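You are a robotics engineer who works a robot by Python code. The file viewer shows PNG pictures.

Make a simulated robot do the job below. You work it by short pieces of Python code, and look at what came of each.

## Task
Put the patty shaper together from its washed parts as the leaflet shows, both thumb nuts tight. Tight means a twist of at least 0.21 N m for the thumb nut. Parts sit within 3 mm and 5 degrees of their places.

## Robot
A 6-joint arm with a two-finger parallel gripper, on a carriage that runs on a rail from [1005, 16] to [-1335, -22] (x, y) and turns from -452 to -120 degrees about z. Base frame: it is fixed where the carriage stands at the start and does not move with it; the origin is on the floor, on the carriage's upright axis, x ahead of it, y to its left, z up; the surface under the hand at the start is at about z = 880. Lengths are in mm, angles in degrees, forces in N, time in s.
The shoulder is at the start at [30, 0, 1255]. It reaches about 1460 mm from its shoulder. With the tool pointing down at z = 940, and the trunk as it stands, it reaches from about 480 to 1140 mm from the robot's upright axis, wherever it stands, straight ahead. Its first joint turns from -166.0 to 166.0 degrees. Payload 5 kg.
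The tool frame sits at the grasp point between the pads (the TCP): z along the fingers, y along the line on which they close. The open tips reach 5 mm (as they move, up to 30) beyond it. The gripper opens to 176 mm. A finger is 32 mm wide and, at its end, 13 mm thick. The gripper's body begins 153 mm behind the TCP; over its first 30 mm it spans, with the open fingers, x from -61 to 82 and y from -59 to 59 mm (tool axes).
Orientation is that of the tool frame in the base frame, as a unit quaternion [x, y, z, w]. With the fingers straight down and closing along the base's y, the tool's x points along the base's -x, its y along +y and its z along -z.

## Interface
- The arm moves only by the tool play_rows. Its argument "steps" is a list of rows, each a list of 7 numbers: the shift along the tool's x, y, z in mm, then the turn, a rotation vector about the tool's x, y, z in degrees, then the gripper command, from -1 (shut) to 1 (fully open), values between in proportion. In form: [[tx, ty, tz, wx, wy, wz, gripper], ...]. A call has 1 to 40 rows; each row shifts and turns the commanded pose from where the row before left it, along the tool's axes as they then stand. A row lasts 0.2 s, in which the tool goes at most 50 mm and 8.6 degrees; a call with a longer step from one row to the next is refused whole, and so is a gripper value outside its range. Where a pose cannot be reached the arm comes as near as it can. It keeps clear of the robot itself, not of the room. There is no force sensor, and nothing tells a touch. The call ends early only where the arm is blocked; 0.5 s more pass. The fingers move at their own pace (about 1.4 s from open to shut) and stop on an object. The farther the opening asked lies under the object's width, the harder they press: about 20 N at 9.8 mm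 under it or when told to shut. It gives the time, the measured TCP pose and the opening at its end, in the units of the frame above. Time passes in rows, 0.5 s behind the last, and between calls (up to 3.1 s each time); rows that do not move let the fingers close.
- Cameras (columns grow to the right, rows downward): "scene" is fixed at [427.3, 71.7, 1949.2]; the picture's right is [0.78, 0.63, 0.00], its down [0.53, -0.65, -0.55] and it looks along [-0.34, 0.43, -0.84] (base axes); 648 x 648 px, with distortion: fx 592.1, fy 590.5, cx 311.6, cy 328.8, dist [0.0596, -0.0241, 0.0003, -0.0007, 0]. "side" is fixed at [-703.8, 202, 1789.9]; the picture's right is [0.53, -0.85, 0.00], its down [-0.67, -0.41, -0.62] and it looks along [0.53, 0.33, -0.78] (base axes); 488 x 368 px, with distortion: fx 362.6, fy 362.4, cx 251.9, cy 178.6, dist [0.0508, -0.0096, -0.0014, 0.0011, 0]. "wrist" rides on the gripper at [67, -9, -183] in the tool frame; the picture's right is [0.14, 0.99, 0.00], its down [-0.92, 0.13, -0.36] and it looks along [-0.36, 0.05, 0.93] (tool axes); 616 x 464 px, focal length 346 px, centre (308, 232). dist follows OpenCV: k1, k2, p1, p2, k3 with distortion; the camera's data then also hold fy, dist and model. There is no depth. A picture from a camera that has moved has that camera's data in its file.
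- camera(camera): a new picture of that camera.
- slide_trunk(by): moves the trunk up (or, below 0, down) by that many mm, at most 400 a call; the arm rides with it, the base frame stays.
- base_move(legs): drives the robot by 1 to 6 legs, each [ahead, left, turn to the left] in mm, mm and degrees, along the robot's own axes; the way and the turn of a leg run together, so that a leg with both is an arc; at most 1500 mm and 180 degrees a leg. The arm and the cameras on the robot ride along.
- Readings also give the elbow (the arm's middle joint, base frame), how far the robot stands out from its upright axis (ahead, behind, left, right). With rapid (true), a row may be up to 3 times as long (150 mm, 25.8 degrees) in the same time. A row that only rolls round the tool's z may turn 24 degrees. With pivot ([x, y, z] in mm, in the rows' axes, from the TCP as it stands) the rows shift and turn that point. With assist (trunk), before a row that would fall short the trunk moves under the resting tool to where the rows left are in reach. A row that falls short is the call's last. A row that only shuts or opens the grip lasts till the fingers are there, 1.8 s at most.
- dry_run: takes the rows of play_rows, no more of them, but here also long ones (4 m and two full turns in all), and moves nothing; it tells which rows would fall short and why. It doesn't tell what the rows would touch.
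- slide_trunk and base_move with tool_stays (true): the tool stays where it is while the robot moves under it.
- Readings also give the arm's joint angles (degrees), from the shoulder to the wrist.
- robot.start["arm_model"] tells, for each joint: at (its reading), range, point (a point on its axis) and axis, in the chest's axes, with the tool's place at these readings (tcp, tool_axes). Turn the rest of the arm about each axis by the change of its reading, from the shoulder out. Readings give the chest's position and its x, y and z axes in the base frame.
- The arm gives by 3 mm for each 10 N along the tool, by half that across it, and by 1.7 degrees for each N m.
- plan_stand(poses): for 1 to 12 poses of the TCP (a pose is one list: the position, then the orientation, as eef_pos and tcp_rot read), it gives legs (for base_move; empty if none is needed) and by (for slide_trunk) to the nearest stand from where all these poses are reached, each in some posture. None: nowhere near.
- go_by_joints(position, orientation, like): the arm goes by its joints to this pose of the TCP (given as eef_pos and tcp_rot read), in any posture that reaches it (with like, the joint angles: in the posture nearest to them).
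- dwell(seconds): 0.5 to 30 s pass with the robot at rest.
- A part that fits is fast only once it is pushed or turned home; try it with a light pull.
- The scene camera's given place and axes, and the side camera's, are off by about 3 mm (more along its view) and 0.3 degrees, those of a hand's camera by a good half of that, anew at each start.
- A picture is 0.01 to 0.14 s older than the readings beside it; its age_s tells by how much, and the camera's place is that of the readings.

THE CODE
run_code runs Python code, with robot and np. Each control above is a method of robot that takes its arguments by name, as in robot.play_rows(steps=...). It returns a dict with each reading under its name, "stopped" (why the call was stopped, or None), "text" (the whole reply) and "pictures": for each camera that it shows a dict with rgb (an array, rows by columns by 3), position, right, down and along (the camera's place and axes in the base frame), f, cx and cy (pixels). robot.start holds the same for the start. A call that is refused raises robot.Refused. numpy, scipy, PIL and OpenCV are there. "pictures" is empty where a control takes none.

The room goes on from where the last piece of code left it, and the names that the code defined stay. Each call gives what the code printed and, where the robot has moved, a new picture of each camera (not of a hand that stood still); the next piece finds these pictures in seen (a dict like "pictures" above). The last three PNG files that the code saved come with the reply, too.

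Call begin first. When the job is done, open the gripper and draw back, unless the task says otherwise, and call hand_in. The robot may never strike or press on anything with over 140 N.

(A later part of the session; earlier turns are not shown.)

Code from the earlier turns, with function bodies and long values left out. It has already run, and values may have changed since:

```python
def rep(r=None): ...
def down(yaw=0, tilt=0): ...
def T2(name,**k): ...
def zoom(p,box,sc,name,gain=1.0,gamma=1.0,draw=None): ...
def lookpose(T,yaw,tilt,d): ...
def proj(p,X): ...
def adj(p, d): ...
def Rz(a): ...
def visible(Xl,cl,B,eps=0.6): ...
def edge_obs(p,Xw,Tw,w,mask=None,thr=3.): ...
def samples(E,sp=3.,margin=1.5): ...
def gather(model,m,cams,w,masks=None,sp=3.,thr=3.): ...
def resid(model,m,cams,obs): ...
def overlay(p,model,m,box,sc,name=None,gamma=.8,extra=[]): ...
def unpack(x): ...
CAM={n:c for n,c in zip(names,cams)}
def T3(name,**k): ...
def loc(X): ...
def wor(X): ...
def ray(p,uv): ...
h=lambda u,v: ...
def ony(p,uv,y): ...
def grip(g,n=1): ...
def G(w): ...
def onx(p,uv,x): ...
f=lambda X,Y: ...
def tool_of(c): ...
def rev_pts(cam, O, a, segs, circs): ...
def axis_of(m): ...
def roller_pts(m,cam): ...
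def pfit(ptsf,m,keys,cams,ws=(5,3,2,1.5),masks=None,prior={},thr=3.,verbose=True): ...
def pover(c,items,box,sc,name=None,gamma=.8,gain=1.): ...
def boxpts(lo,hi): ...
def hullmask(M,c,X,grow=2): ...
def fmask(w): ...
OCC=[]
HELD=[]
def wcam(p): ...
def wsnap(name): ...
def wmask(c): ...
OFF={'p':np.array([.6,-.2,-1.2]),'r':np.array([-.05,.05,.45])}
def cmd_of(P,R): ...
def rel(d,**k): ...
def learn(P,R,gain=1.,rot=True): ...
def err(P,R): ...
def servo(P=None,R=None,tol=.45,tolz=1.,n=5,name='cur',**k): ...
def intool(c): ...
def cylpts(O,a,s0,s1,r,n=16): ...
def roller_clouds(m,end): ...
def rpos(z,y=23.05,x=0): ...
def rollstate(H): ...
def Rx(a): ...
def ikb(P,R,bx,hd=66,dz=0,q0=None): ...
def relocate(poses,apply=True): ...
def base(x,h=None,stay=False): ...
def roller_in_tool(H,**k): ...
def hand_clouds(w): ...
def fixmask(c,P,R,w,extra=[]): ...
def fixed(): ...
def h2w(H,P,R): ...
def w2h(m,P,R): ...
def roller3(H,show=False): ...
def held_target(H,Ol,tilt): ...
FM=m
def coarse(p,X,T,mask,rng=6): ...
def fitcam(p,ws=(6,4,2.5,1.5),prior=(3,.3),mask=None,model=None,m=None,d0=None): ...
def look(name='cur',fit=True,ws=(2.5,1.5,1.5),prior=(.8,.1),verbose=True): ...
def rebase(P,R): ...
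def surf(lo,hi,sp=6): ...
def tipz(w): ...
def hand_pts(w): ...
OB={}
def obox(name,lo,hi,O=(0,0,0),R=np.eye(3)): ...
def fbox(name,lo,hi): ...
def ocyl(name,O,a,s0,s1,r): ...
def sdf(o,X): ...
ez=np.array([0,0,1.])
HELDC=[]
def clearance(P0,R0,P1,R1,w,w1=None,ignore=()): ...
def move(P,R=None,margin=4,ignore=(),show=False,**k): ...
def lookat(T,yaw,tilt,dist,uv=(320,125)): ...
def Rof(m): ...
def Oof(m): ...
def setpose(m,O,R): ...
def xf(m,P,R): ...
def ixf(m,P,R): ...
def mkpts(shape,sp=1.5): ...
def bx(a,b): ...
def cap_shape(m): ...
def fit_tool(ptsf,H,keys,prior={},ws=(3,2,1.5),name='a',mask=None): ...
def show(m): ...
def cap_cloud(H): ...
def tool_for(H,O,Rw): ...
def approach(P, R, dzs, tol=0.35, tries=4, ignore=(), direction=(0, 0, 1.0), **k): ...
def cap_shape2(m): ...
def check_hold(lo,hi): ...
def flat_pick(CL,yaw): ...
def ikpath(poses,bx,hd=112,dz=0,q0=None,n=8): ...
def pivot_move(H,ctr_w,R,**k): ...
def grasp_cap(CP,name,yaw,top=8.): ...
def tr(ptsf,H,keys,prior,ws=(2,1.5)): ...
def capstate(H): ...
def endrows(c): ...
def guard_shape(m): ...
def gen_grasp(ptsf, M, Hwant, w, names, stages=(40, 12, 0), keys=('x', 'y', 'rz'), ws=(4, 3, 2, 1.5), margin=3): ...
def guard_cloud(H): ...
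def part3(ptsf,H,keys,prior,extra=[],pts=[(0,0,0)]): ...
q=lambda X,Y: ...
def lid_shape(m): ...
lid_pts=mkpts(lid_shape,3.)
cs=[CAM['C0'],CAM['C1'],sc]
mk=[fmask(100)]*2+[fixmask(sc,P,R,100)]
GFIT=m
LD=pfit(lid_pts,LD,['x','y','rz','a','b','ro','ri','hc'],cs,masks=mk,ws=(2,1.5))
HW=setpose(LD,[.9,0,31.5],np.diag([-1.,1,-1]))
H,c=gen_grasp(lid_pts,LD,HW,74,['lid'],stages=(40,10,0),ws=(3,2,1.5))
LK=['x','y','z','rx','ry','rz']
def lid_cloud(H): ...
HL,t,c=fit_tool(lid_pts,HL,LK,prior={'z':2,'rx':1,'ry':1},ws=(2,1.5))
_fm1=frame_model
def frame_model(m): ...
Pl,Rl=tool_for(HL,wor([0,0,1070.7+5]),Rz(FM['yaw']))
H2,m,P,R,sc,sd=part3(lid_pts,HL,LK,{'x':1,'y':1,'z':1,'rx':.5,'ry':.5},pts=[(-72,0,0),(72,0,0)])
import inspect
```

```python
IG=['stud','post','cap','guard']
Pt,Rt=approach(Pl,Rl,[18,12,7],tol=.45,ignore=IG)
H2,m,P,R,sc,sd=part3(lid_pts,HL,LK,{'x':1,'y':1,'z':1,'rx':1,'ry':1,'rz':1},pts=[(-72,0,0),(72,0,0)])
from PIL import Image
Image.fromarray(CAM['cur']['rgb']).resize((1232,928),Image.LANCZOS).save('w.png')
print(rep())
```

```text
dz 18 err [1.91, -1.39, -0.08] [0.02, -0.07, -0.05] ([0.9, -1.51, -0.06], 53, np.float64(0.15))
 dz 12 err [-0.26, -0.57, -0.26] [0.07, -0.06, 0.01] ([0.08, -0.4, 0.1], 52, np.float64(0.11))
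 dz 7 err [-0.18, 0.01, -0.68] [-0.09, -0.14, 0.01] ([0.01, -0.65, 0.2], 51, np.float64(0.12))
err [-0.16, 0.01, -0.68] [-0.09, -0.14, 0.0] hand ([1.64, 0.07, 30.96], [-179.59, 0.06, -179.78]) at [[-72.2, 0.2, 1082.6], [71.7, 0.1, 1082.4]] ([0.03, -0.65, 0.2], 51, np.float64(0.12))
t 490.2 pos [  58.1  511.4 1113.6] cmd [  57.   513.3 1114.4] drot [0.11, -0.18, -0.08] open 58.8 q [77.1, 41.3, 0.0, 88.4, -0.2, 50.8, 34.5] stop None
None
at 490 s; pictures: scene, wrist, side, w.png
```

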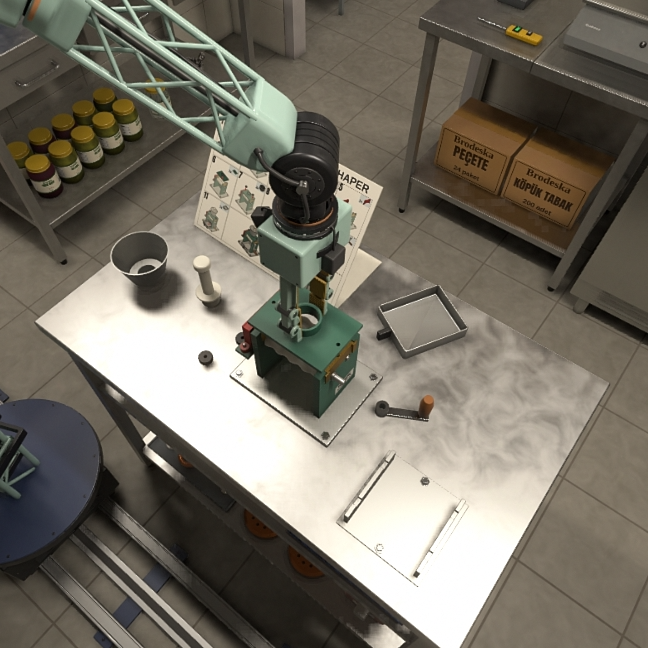

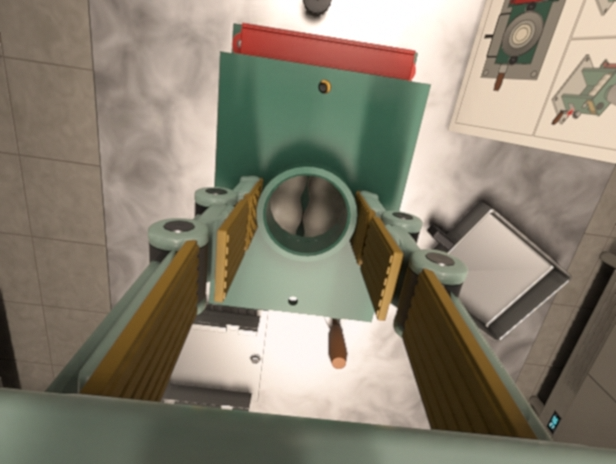

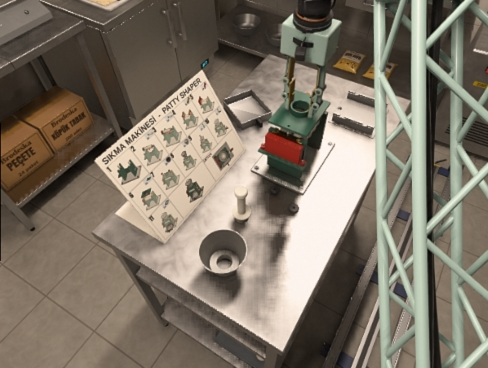

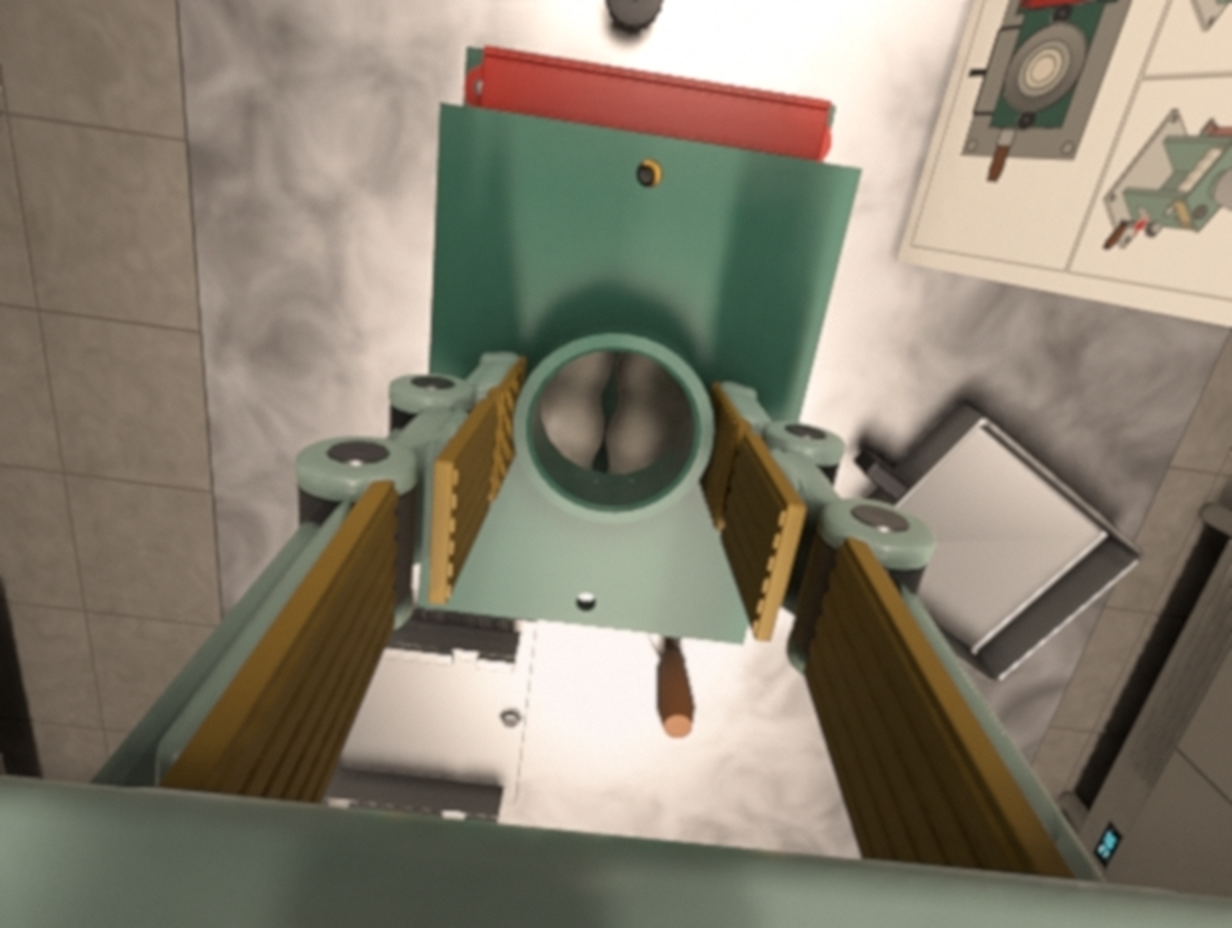

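```python
PR={'x':1,'y':1,'z':1,'rx':1,'ry':1,'rz':1}
for dz in [3,0,-3]:
    move(Pl+[0,0,dz],Rl,step=4,hold=1,ignore=IG,margin=1)
    H2,m,P,R,sc,sd=part3(lid_pts,HL,LK,PR,pts=[(-72,0,0),(72,0,0)])
    if abs(H2['ry']-HL['ry'])>1.5: print('tilt');break
zoom(CAM['cur'],(200,20,440,340),4,'w.png')
print(rep())
```

```text
err [0.67, 0.35, 0.42] [-0.01, -0.08, 0.04] hand ([1.62, -0.07, 31.15], [179.96, 0.12, -179.72]) at [[-71.4, 0.4, 1079.5], [72.6, 0.3, 1079.3]] ([0.51, -0.59, -0.1], 50, np.float64(0.09))
err [0.89, 0.34, 0.16] [0.0, -0.05, -0.01] hand ([1.73, 0.07, 30.76], [-179.62, -0.14, -179.7]) at [[-71.3, 0.7, 1077.0], [72.7, 0.3, 1076.0]] ([0.67, 0.61, -0.2], 51, np.float64(0.11))
err [0.32, 0.62, 1.51] [-0.0, 0.0, -0.0] hand ([1.62, -0.15, 31.16], [179.85, 0.25, -179.67]) at [[-71.8, 0.7, 1074.5], [72.2, 0.4, 1074.4]] ([0.2, 0.55, -0.22], 49, np.float64(0.09))
t 492.1 pos [  57.3  512.5 1105. ] cmd [  57.   513.3 1104.4] drot [0.11, -0.18, -0.08] open 58.8 q [77.1, 41.8, 0.0, 88.6, -0.2, 50.1, 34.5] stop None
None
at 492 s; pictures: scene, wrist, side, w.png
```

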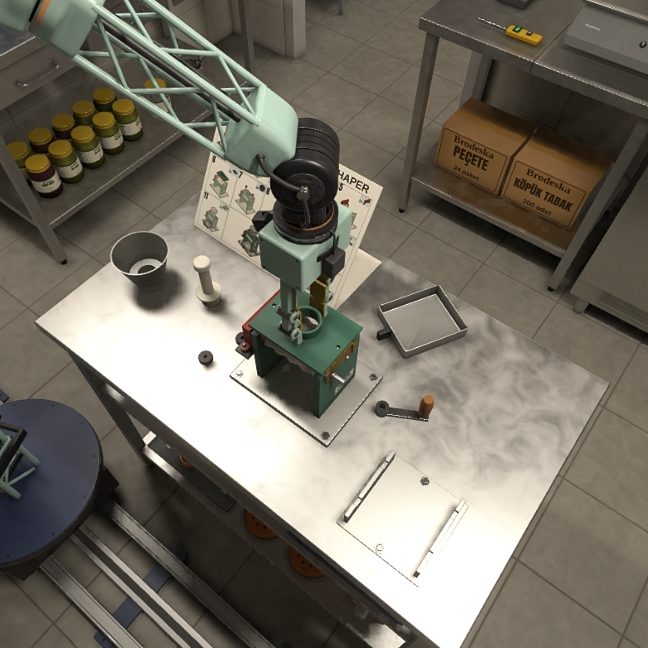

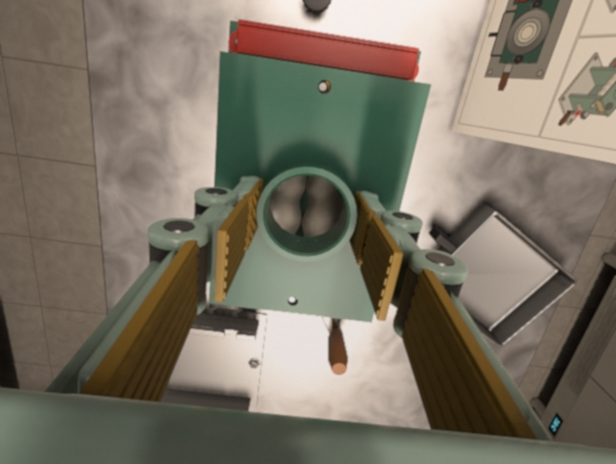

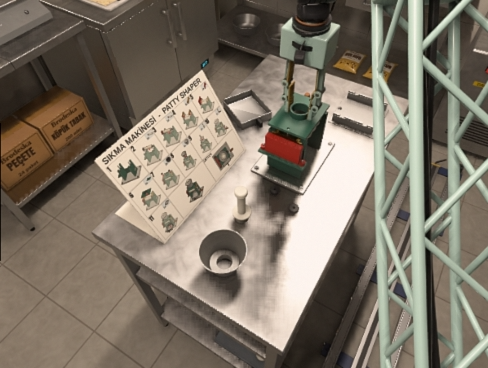

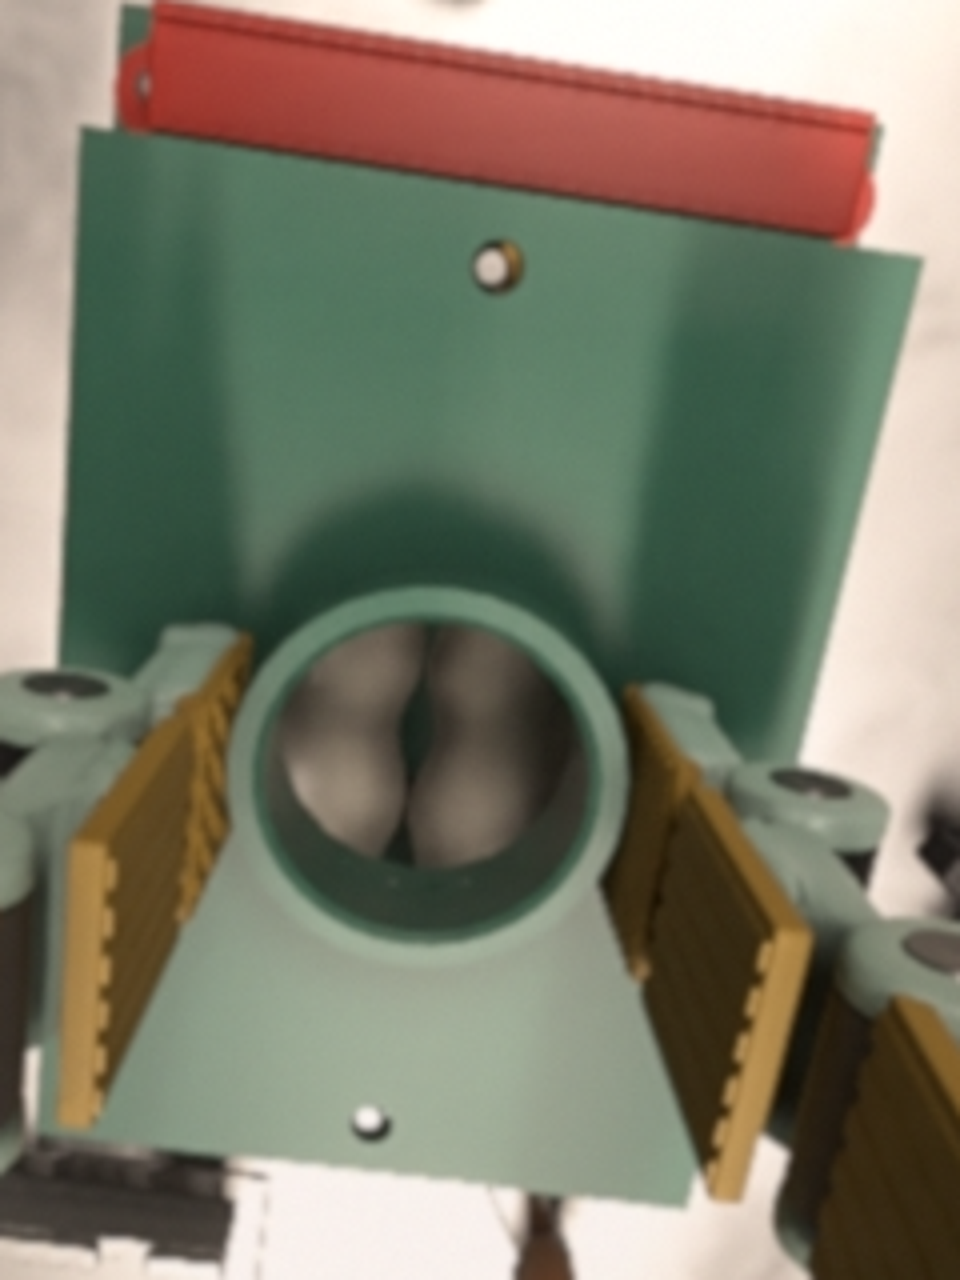

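```python
OFF['p']=OFF['p']+np.array([0.3,0.6,0])
for dz in [-4,-7]:
    move(Pl+[0,0,dz],Rl,step=4,hold=1,ignore=IG,margin=1)
    H2,m,P,R,sc,sd=part3(lid_pts,HL,LK,PR,pts=[(-72,0,0),(72,0,0)])
zoom(CAM['cur'],(200,20,440,340),4,'w.png')
print(rep())
```

```text
err [-0.64, -0.25, -0.39] [-0.02, -0.01, -0.01] hand ([1.63, 0.01, 31.0], [-179.79, 0.2, -179.8]) at [[-72.8, -0.1, 1071.8], [71.2, -0.2, 1071.6]] ([0.56, 0.58, -0.02], 48, np.float64(0.1))
err [-0.15, 0.15, 1.43] [-0.03, 0.08, 0.0] hand ([1.57, -0.14, 31.3], [179.97, 0.19, -179.71]) at [[-72.3, 0.2, 1070.5], [71.7, -0.0, 1070.0]] ([0.53, -0.2, -0.09], 48, np.float64(0.12))
t 493.1 pos [  57.5  511.3 1102.1] cmd [  56.7  512.7 1100.4] drot [0.11, -0.06, -0.08] open 58.8 q [77.1, 42.0, 0.0, 88.8, -0.2, 49.7, 34.5] stop None
None
at 493 s; pictures: scene, wrist, side, w.png
```

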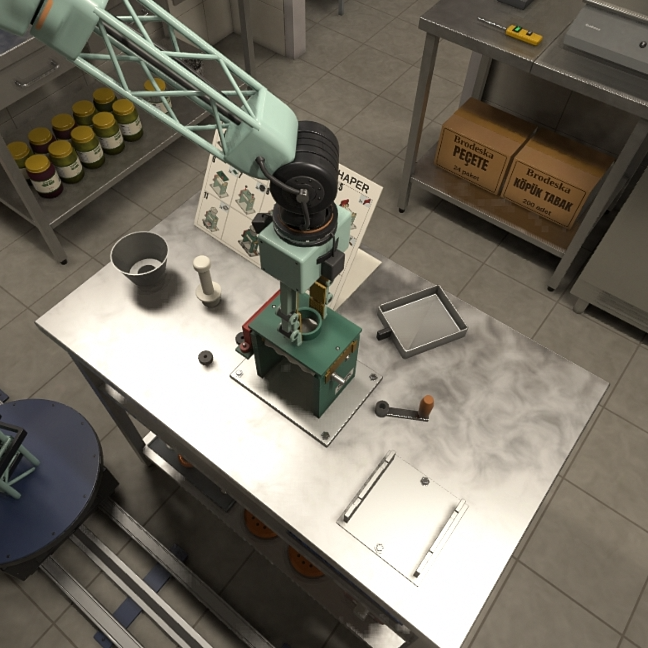

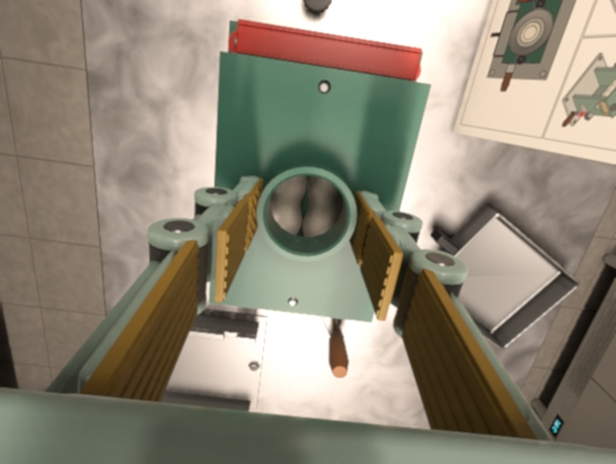

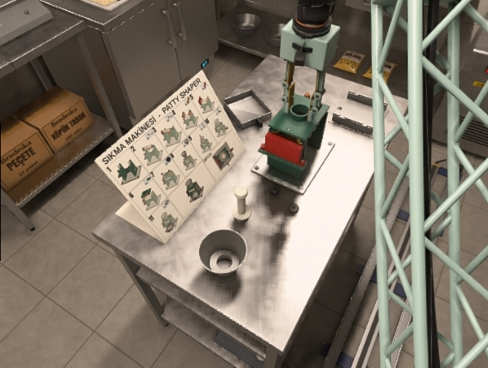

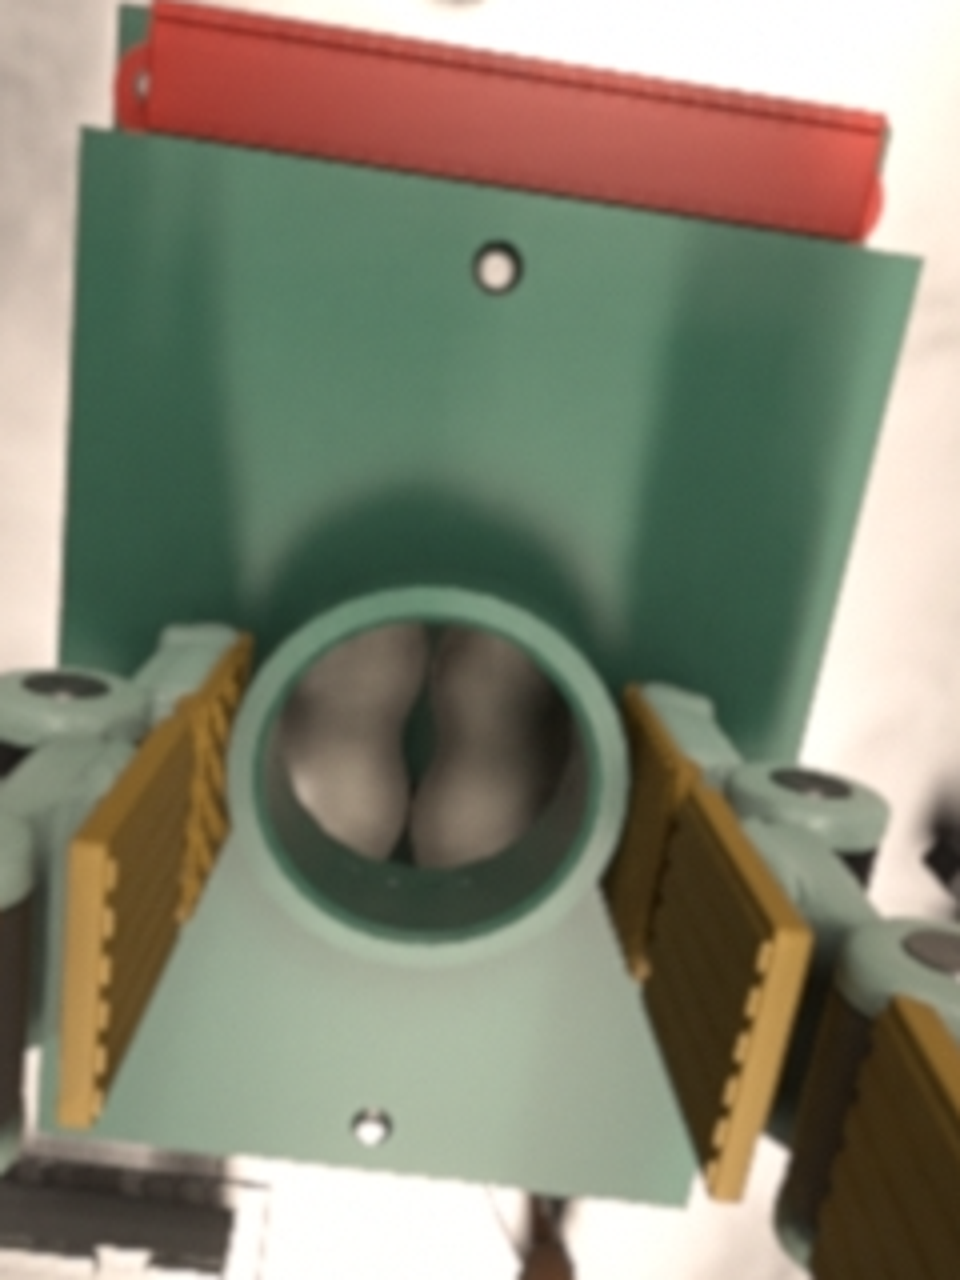

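```python
for dz in [-13,-19,-22.5]:
    move(Pl+[0,0,dz],Rl,step=4,hold=1,ignore=IG+['wall','roller','gear'],margin=-5)
    H2,m,P,R,sc,sd=part3(lid_pts,HL,LK,PR,pts=[(-72,0,0),(72,0,0)])
    if err(P,R)[0][2]>3: break
zoom(CAM['cur'],(200,20,440,340),4,'w.png')
zoom(sc,(230,260,400,430),6,'s.png')
print(rep())
```

```text
err [-0.56, -0.43, 2.13] [0.05, -0.05, -0.03] hand ([1.51, -0.16, 31.48], [-179.91, 0.27, -179.69]) at [[-72.6, -0.3, 1064.7], [71.4, -0.6, 1064.8]] ([-0.36, -0.34, -0.03], 48, np.float64(0.1))
err [-0.41, 0.02, 0.1] [-0.07, 0.03, 0.08] hand ([1.72, -0.19, 30.95], [179.97, 0.42, -179.82]) at [[-72.7, -0.2, 1057.2], [71.3, 0.0, 1057.4]] ([1.01, 0.17, -0.36], 51, np.float64(0.09))
err [-0.46, -0.06, 2.59] [0.11, 0.04, -0.01] hand ([1.75, -0.17, 30.64], [-179.79, 0.47, -179.86]) at [[-72.7, -0.1, 1056.4], [71.2, -0.0, 1056.8]] ([1.44, -0.85, -0.27], 51, np.float64(0.16))
t 495.1 pos [  57.4  511.5 1088.7] cmd [  56.7  512.7 1084.9] drot [0.11, -0.06, 0.04] open 58.8 q [77.1, 42.7, 0.0, 89.3, -0.1, 48.5, 34.4] stop None
None
at 495 s; pictures: scene, wrist, side, w.png, s.png
```

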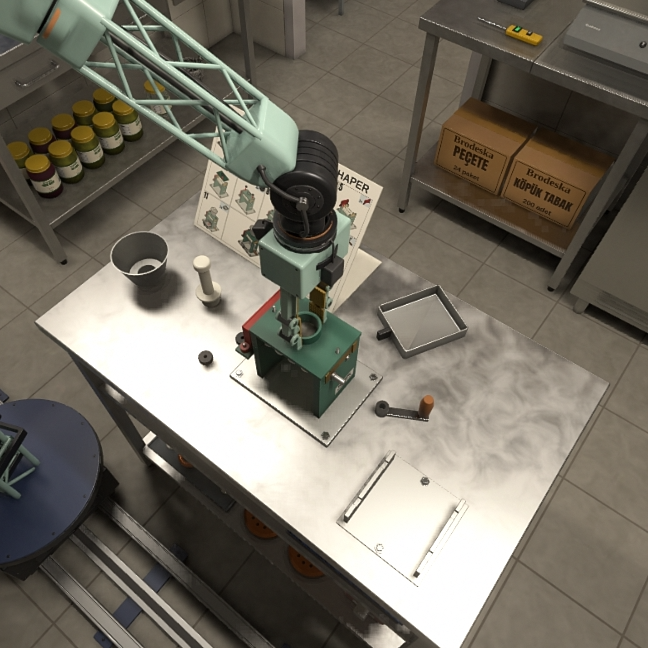

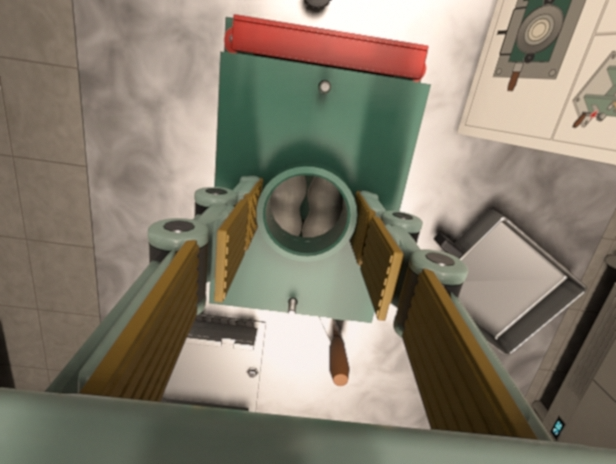

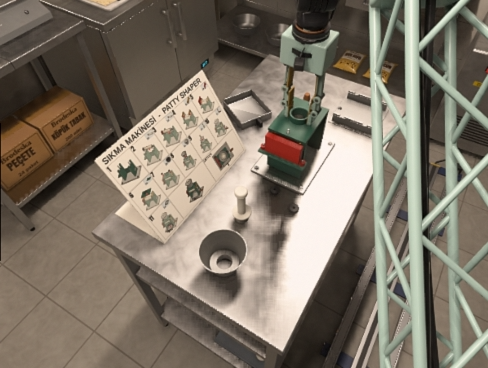

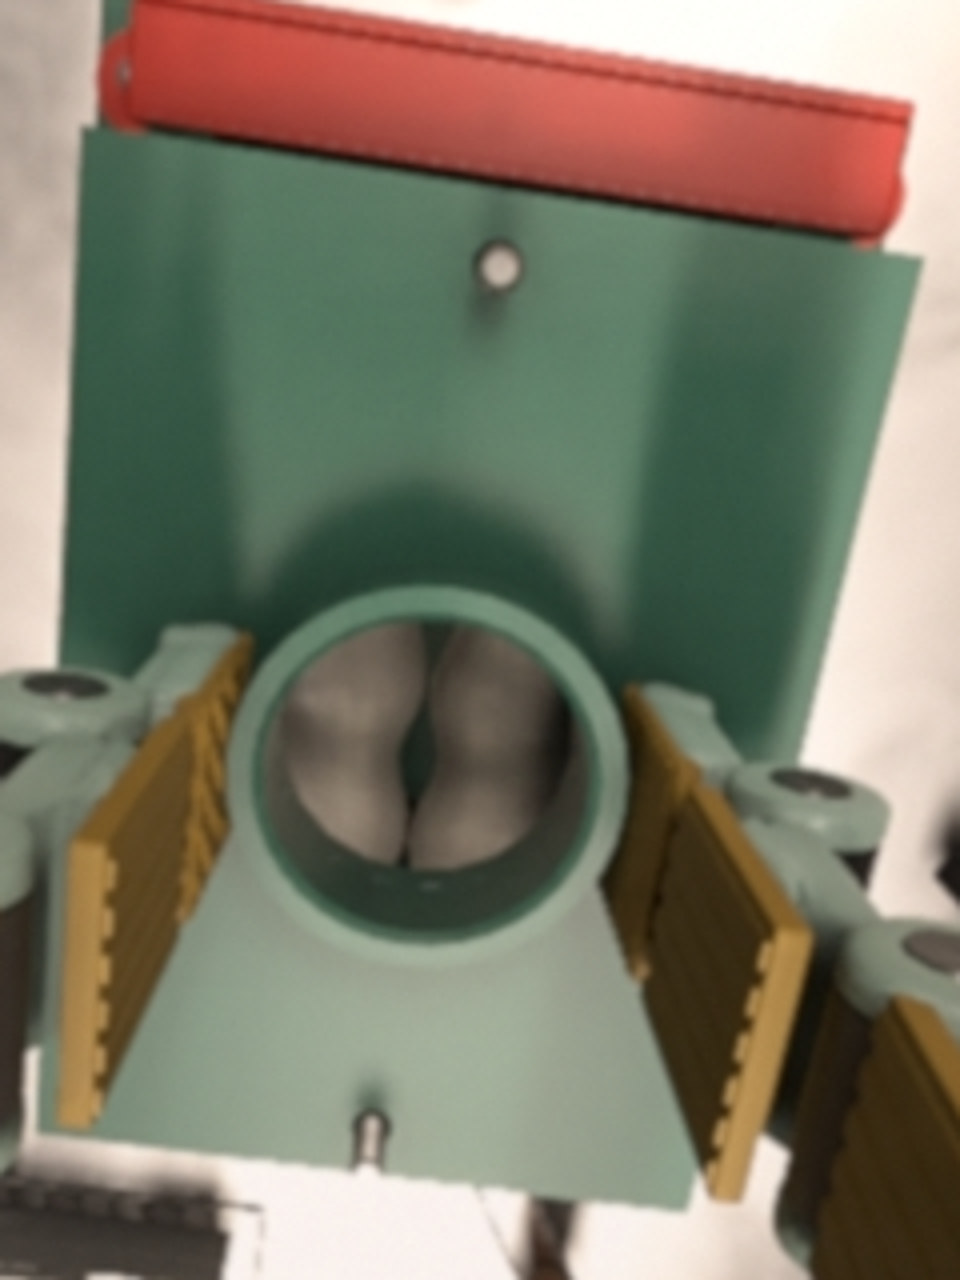

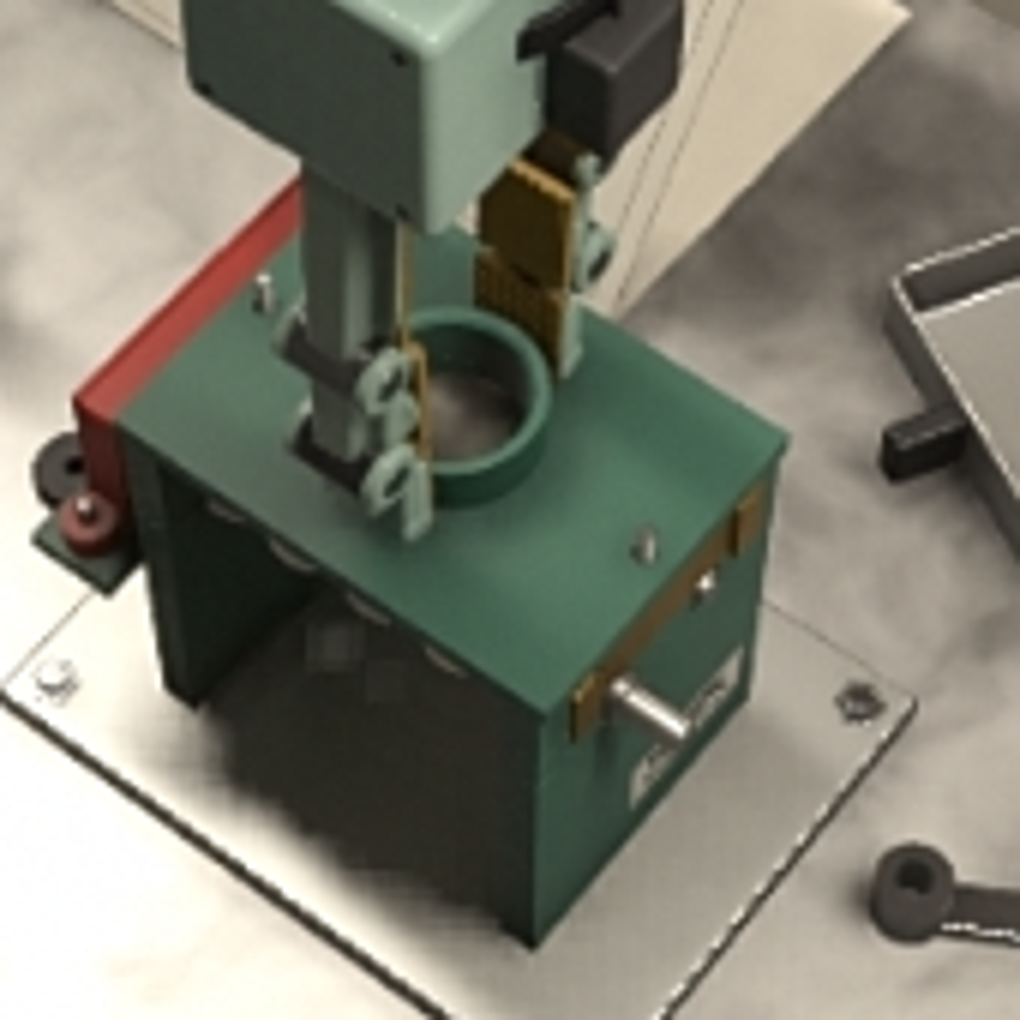

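```python
for dz in [-24.5]:
    move(Pl+[0,0,dz],Rl,step=4,hold=2,ignore=IG+['wall','roller','gear'],margin=-5)
    H2,m,P,R,sc,sd=part3(lid_pts,HL,LK,PR,pts=[(-72,0,0),(72,0,0)])
print(rep())
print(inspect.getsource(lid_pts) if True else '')
```

```text
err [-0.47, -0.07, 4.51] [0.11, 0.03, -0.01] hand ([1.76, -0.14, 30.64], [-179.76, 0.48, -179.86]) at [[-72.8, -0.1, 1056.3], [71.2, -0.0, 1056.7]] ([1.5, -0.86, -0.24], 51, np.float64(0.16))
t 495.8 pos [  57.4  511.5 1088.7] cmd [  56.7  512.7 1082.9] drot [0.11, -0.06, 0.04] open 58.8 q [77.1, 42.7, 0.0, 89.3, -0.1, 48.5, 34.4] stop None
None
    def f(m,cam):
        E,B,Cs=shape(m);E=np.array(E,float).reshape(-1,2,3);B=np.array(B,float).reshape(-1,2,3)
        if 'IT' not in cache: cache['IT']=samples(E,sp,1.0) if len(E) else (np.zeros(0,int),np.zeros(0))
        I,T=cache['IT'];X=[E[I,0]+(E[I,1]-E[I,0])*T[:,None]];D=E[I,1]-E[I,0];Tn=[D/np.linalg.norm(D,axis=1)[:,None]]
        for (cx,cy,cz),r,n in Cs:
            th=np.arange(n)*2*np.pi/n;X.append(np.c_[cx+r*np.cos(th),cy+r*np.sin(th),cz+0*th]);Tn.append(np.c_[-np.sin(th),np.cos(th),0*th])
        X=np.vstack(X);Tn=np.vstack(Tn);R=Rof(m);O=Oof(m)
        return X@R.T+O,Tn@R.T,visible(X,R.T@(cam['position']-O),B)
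at 496 s; pictures: scene, wrist, side
```

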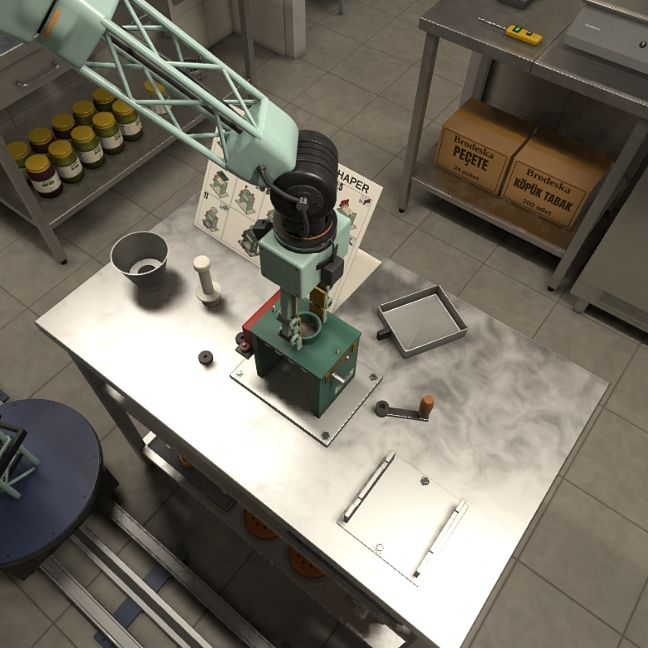

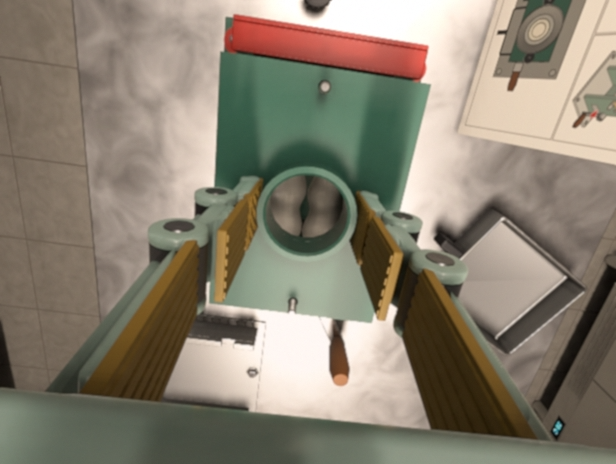

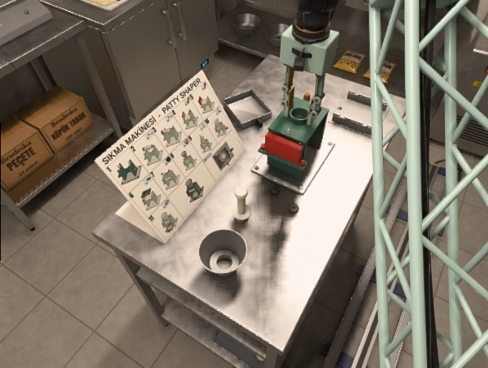

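```python
move(Pl+[0,0,-19.5],Rl,step=4,hold=1,ignore=IG+['wall','roller','gear'],margin=-5)
grip(G(76))
print(type(HELD),type(HELDC), HELD if not isinstance(HELD,np.ndarray) else HELD.shape)
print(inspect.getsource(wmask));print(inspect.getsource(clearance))
print(OCC)
print([k for k in OB] if isinstance(OB,dict) else OB[:3])
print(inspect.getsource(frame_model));print(FM)
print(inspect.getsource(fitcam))
```

```text
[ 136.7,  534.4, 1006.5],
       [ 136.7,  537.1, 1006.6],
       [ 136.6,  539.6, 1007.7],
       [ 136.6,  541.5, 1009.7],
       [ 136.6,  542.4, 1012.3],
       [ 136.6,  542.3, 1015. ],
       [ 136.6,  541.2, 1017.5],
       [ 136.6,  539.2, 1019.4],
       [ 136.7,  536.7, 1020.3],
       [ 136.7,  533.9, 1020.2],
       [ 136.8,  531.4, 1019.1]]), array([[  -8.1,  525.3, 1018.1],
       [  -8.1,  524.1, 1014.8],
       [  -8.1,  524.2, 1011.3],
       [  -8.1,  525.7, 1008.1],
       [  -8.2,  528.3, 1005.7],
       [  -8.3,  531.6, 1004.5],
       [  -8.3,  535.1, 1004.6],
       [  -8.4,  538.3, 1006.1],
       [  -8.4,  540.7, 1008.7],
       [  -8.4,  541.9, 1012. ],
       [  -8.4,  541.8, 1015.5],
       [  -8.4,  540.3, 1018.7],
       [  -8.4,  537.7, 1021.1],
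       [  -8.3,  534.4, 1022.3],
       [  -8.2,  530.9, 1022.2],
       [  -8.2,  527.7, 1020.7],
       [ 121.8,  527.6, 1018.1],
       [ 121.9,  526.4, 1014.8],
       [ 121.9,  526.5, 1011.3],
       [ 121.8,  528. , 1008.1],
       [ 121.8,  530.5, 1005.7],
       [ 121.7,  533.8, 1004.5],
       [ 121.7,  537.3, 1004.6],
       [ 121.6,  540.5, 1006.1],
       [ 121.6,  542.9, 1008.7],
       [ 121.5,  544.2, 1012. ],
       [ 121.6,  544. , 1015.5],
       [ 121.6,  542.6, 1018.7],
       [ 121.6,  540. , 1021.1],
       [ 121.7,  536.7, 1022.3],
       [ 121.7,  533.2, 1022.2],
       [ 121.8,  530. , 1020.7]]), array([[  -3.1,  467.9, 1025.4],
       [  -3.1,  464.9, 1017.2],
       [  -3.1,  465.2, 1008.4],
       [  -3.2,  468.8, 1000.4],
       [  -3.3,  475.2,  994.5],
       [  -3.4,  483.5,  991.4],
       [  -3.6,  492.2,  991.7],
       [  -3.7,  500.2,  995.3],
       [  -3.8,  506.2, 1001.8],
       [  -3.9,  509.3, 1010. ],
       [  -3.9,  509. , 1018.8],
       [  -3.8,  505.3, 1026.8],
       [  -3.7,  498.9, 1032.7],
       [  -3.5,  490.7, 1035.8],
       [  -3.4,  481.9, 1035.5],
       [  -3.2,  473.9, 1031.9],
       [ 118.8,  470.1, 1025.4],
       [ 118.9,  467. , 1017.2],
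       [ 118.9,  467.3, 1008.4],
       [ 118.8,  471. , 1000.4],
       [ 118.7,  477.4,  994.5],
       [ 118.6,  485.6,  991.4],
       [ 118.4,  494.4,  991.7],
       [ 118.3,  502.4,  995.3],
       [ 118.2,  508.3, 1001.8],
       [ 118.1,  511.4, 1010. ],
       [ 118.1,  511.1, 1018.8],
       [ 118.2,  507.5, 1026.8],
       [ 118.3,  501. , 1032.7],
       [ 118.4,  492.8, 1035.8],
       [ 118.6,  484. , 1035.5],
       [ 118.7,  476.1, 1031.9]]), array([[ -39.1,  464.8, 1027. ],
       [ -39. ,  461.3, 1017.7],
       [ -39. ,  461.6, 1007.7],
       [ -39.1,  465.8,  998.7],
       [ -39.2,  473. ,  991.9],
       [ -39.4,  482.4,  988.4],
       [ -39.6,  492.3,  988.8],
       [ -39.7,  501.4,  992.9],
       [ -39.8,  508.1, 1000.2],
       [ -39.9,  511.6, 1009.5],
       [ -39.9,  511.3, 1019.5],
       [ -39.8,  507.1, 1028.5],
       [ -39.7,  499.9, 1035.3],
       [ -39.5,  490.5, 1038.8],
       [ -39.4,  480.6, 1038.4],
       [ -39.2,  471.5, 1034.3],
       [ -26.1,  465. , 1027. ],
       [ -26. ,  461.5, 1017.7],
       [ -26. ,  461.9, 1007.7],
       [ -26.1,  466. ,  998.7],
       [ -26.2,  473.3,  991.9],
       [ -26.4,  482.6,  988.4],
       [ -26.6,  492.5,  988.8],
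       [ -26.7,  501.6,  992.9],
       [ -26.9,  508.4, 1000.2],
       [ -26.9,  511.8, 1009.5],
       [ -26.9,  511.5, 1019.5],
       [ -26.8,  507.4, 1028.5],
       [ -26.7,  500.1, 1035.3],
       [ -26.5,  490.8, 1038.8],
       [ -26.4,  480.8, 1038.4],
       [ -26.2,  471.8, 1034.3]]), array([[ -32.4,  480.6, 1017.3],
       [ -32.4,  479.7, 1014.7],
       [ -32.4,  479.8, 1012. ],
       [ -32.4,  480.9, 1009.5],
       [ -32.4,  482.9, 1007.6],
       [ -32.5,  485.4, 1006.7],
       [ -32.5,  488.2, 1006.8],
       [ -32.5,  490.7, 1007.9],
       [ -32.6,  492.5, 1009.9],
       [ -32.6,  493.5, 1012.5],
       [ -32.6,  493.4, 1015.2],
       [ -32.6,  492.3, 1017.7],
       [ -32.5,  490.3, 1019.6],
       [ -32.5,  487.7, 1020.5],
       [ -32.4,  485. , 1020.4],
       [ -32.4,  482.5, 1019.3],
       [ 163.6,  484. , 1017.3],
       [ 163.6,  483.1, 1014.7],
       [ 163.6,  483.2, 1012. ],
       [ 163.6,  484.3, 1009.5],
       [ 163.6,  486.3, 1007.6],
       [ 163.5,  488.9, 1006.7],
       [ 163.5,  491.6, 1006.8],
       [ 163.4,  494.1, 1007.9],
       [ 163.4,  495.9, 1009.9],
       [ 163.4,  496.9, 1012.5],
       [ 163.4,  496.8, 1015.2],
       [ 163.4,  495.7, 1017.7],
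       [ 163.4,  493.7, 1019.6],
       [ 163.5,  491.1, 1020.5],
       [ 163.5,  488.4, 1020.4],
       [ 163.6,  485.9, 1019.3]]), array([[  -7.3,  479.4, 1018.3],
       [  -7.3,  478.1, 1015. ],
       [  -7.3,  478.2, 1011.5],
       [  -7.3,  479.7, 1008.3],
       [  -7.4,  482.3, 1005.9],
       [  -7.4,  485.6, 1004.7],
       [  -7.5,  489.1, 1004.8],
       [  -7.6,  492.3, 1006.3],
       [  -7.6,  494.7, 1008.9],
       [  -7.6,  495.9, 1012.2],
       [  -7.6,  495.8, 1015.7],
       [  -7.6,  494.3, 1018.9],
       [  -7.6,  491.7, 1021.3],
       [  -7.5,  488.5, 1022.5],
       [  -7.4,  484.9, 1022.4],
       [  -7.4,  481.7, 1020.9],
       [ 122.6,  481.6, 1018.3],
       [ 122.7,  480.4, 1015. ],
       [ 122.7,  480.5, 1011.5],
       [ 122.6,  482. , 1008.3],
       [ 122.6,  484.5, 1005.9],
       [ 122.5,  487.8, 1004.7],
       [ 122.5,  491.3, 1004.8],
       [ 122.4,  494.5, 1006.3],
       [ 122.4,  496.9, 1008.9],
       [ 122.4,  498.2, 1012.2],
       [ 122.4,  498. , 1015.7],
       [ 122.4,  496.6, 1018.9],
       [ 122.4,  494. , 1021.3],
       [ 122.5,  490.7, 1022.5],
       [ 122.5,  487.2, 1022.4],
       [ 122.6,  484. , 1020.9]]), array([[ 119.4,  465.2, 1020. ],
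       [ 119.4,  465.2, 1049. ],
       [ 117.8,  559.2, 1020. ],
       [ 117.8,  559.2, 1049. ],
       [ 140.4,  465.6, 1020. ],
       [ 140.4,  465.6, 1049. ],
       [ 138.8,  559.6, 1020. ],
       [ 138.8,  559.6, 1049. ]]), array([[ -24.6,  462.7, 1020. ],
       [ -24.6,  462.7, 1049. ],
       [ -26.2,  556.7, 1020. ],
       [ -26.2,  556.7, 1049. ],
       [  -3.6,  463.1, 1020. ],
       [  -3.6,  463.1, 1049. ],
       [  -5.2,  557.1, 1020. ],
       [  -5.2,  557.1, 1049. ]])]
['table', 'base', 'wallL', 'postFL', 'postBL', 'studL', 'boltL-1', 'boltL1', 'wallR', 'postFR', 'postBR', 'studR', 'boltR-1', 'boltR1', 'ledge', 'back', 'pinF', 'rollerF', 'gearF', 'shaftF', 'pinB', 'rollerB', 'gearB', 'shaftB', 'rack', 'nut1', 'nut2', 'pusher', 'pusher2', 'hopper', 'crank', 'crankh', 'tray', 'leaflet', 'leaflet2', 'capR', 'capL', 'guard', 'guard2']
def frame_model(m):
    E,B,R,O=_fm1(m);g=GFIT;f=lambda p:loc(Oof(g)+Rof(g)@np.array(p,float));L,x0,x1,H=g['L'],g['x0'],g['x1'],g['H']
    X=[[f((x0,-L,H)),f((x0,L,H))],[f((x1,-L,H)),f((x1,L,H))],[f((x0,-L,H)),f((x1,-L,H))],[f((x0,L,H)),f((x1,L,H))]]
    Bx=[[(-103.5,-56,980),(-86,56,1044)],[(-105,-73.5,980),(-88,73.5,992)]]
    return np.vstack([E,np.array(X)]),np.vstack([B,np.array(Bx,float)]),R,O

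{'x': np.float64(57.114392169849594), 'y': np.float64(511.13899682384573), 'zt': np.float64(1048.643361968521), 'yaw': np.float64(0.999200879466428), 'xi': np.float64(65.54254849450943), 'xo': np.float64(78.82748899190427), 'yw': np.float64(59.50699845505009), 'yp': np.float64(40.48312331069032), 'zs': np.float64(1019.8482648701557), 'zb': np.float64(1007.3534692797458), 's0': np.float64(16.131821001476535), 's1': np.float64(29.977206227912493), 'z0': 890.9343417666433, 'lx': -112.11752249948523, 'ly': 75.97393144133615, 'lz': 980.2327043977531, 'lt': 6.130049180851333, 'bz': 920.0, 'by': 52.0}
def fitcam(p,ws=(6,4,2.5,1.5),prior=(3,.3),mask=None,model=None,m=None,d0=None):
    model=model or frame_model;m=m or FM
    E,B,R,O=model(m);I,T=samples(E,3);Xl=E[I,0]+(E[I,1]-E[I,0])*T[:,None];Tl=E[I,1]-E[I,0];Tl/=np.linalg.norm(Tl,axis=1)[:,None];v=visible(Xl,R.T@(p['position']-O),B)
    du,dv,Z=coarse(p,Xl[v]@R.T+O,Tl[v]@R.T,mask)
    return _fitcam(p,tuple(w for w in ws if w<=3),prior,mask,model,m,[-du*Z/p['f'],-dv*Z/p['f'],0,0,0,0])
at 497 s; pictures: scene, wrist, side
```

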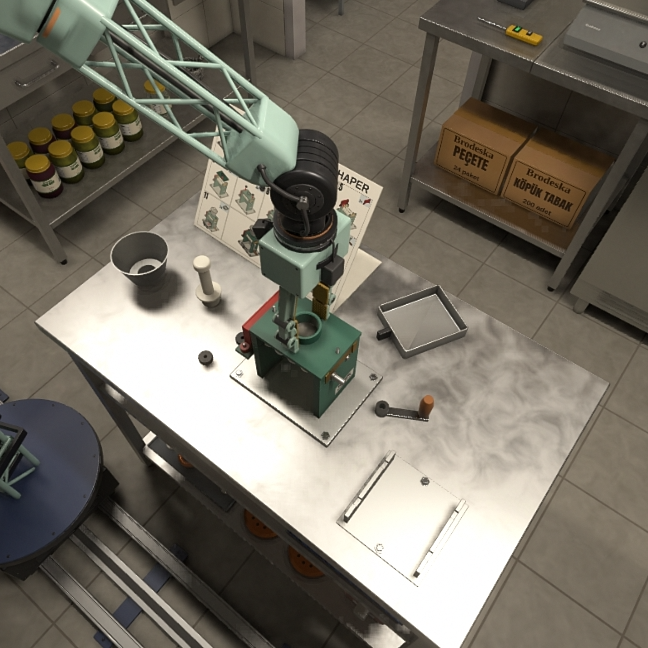

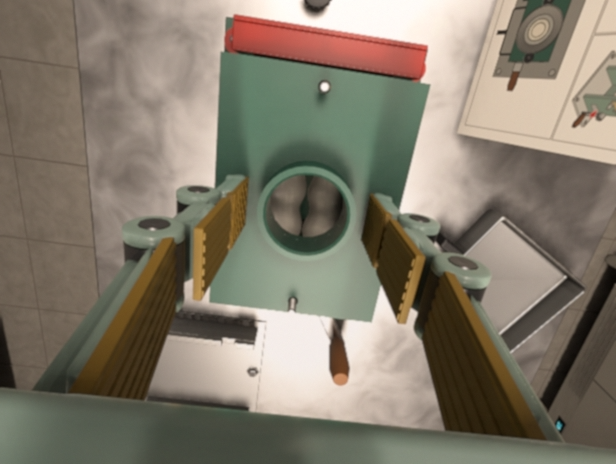

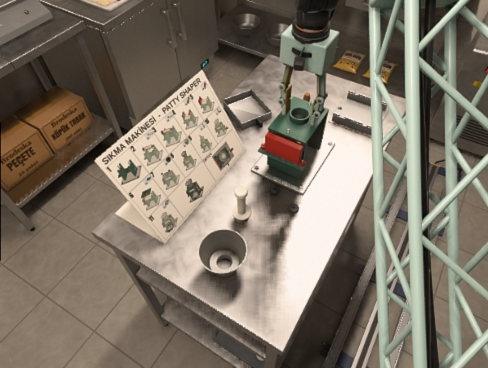

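```python
HELD.clear();HELDC.clear()
move(Pl+[0,0,60],Rl,step=15,hold=1,ignore=IG,margin=1)
fbox('lid',(-82.5,-60.5,1048),(82.5,60.5,1057));ocyl('collar',wor((0,0,0)),(0,0,1),1050,1078,29.7)
Pt,Rt=look();c=CAM['cur'];sc,sd=fixed()
ML=pfit(lid_pts,m,['x','y','z','rx','ry','rz'],[c,sc,sd],masks=[fmask(c['open']),fixmask(sc,Pt,Rt,76,[]),fixmask(sd,Pt,Rt,76,[])],ws=(2,1.5,1.2))
print(loc(Oof(ML)),show(ML))
print(down(181,40).round(2))
for t in (40,55,70):
    P,R=lookat(wor((80,0,1040)),181,t,230,uv=(310,150))
    print(t,P.round(0),loc(P).round(0),ikb(P,R,-623,112))
```

```text
cur tool [59.77, 512.1, 1165.72] -cmd [3.05, -0.59, -1.68] rot-cmd [0.14, -0.06, -0.01] ([1.25, 0.15, -0.72], 113, np.float64(0.2))
{'x': 57.13, 'y': 511.39, 'z': 1056.44, 'rx': -0.36, 'ry': -0.26, 'rz': 0.06} n 717 med 0.14
[   0.     0.3 1056.4] ([57.13, 511.39, 1056.44], [-0.25, -0.23, 1.05])
[[ 0.8  0.  -0.6]
 [ 0.  -1.  -0. ]
 [-0.6  0.  -0.8]]
40 [ 139.  510. 1097.] [  82.   -3. 1097.] (array([  85.3,   73.1,    0. ,   28.4, -162.2, -114.6,   27.8]), np.float64(0.0))
55 [ 153.  510. 1095.] [  96.   -3. 1095.] (array([  87.4,   83.7,    0. ,    9.4, -151.4, -131.4,   35.4]), np.float64(38.4))
70 [ 167.  510. 1089.] [ 110.   -3. 1089.] (array([  89.3,   87.1,    0. ,    9.4, -140.1, -137.1,   42.2]), np.float64(82.4))
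at 499 s; pictures: scene, wrist, side
```

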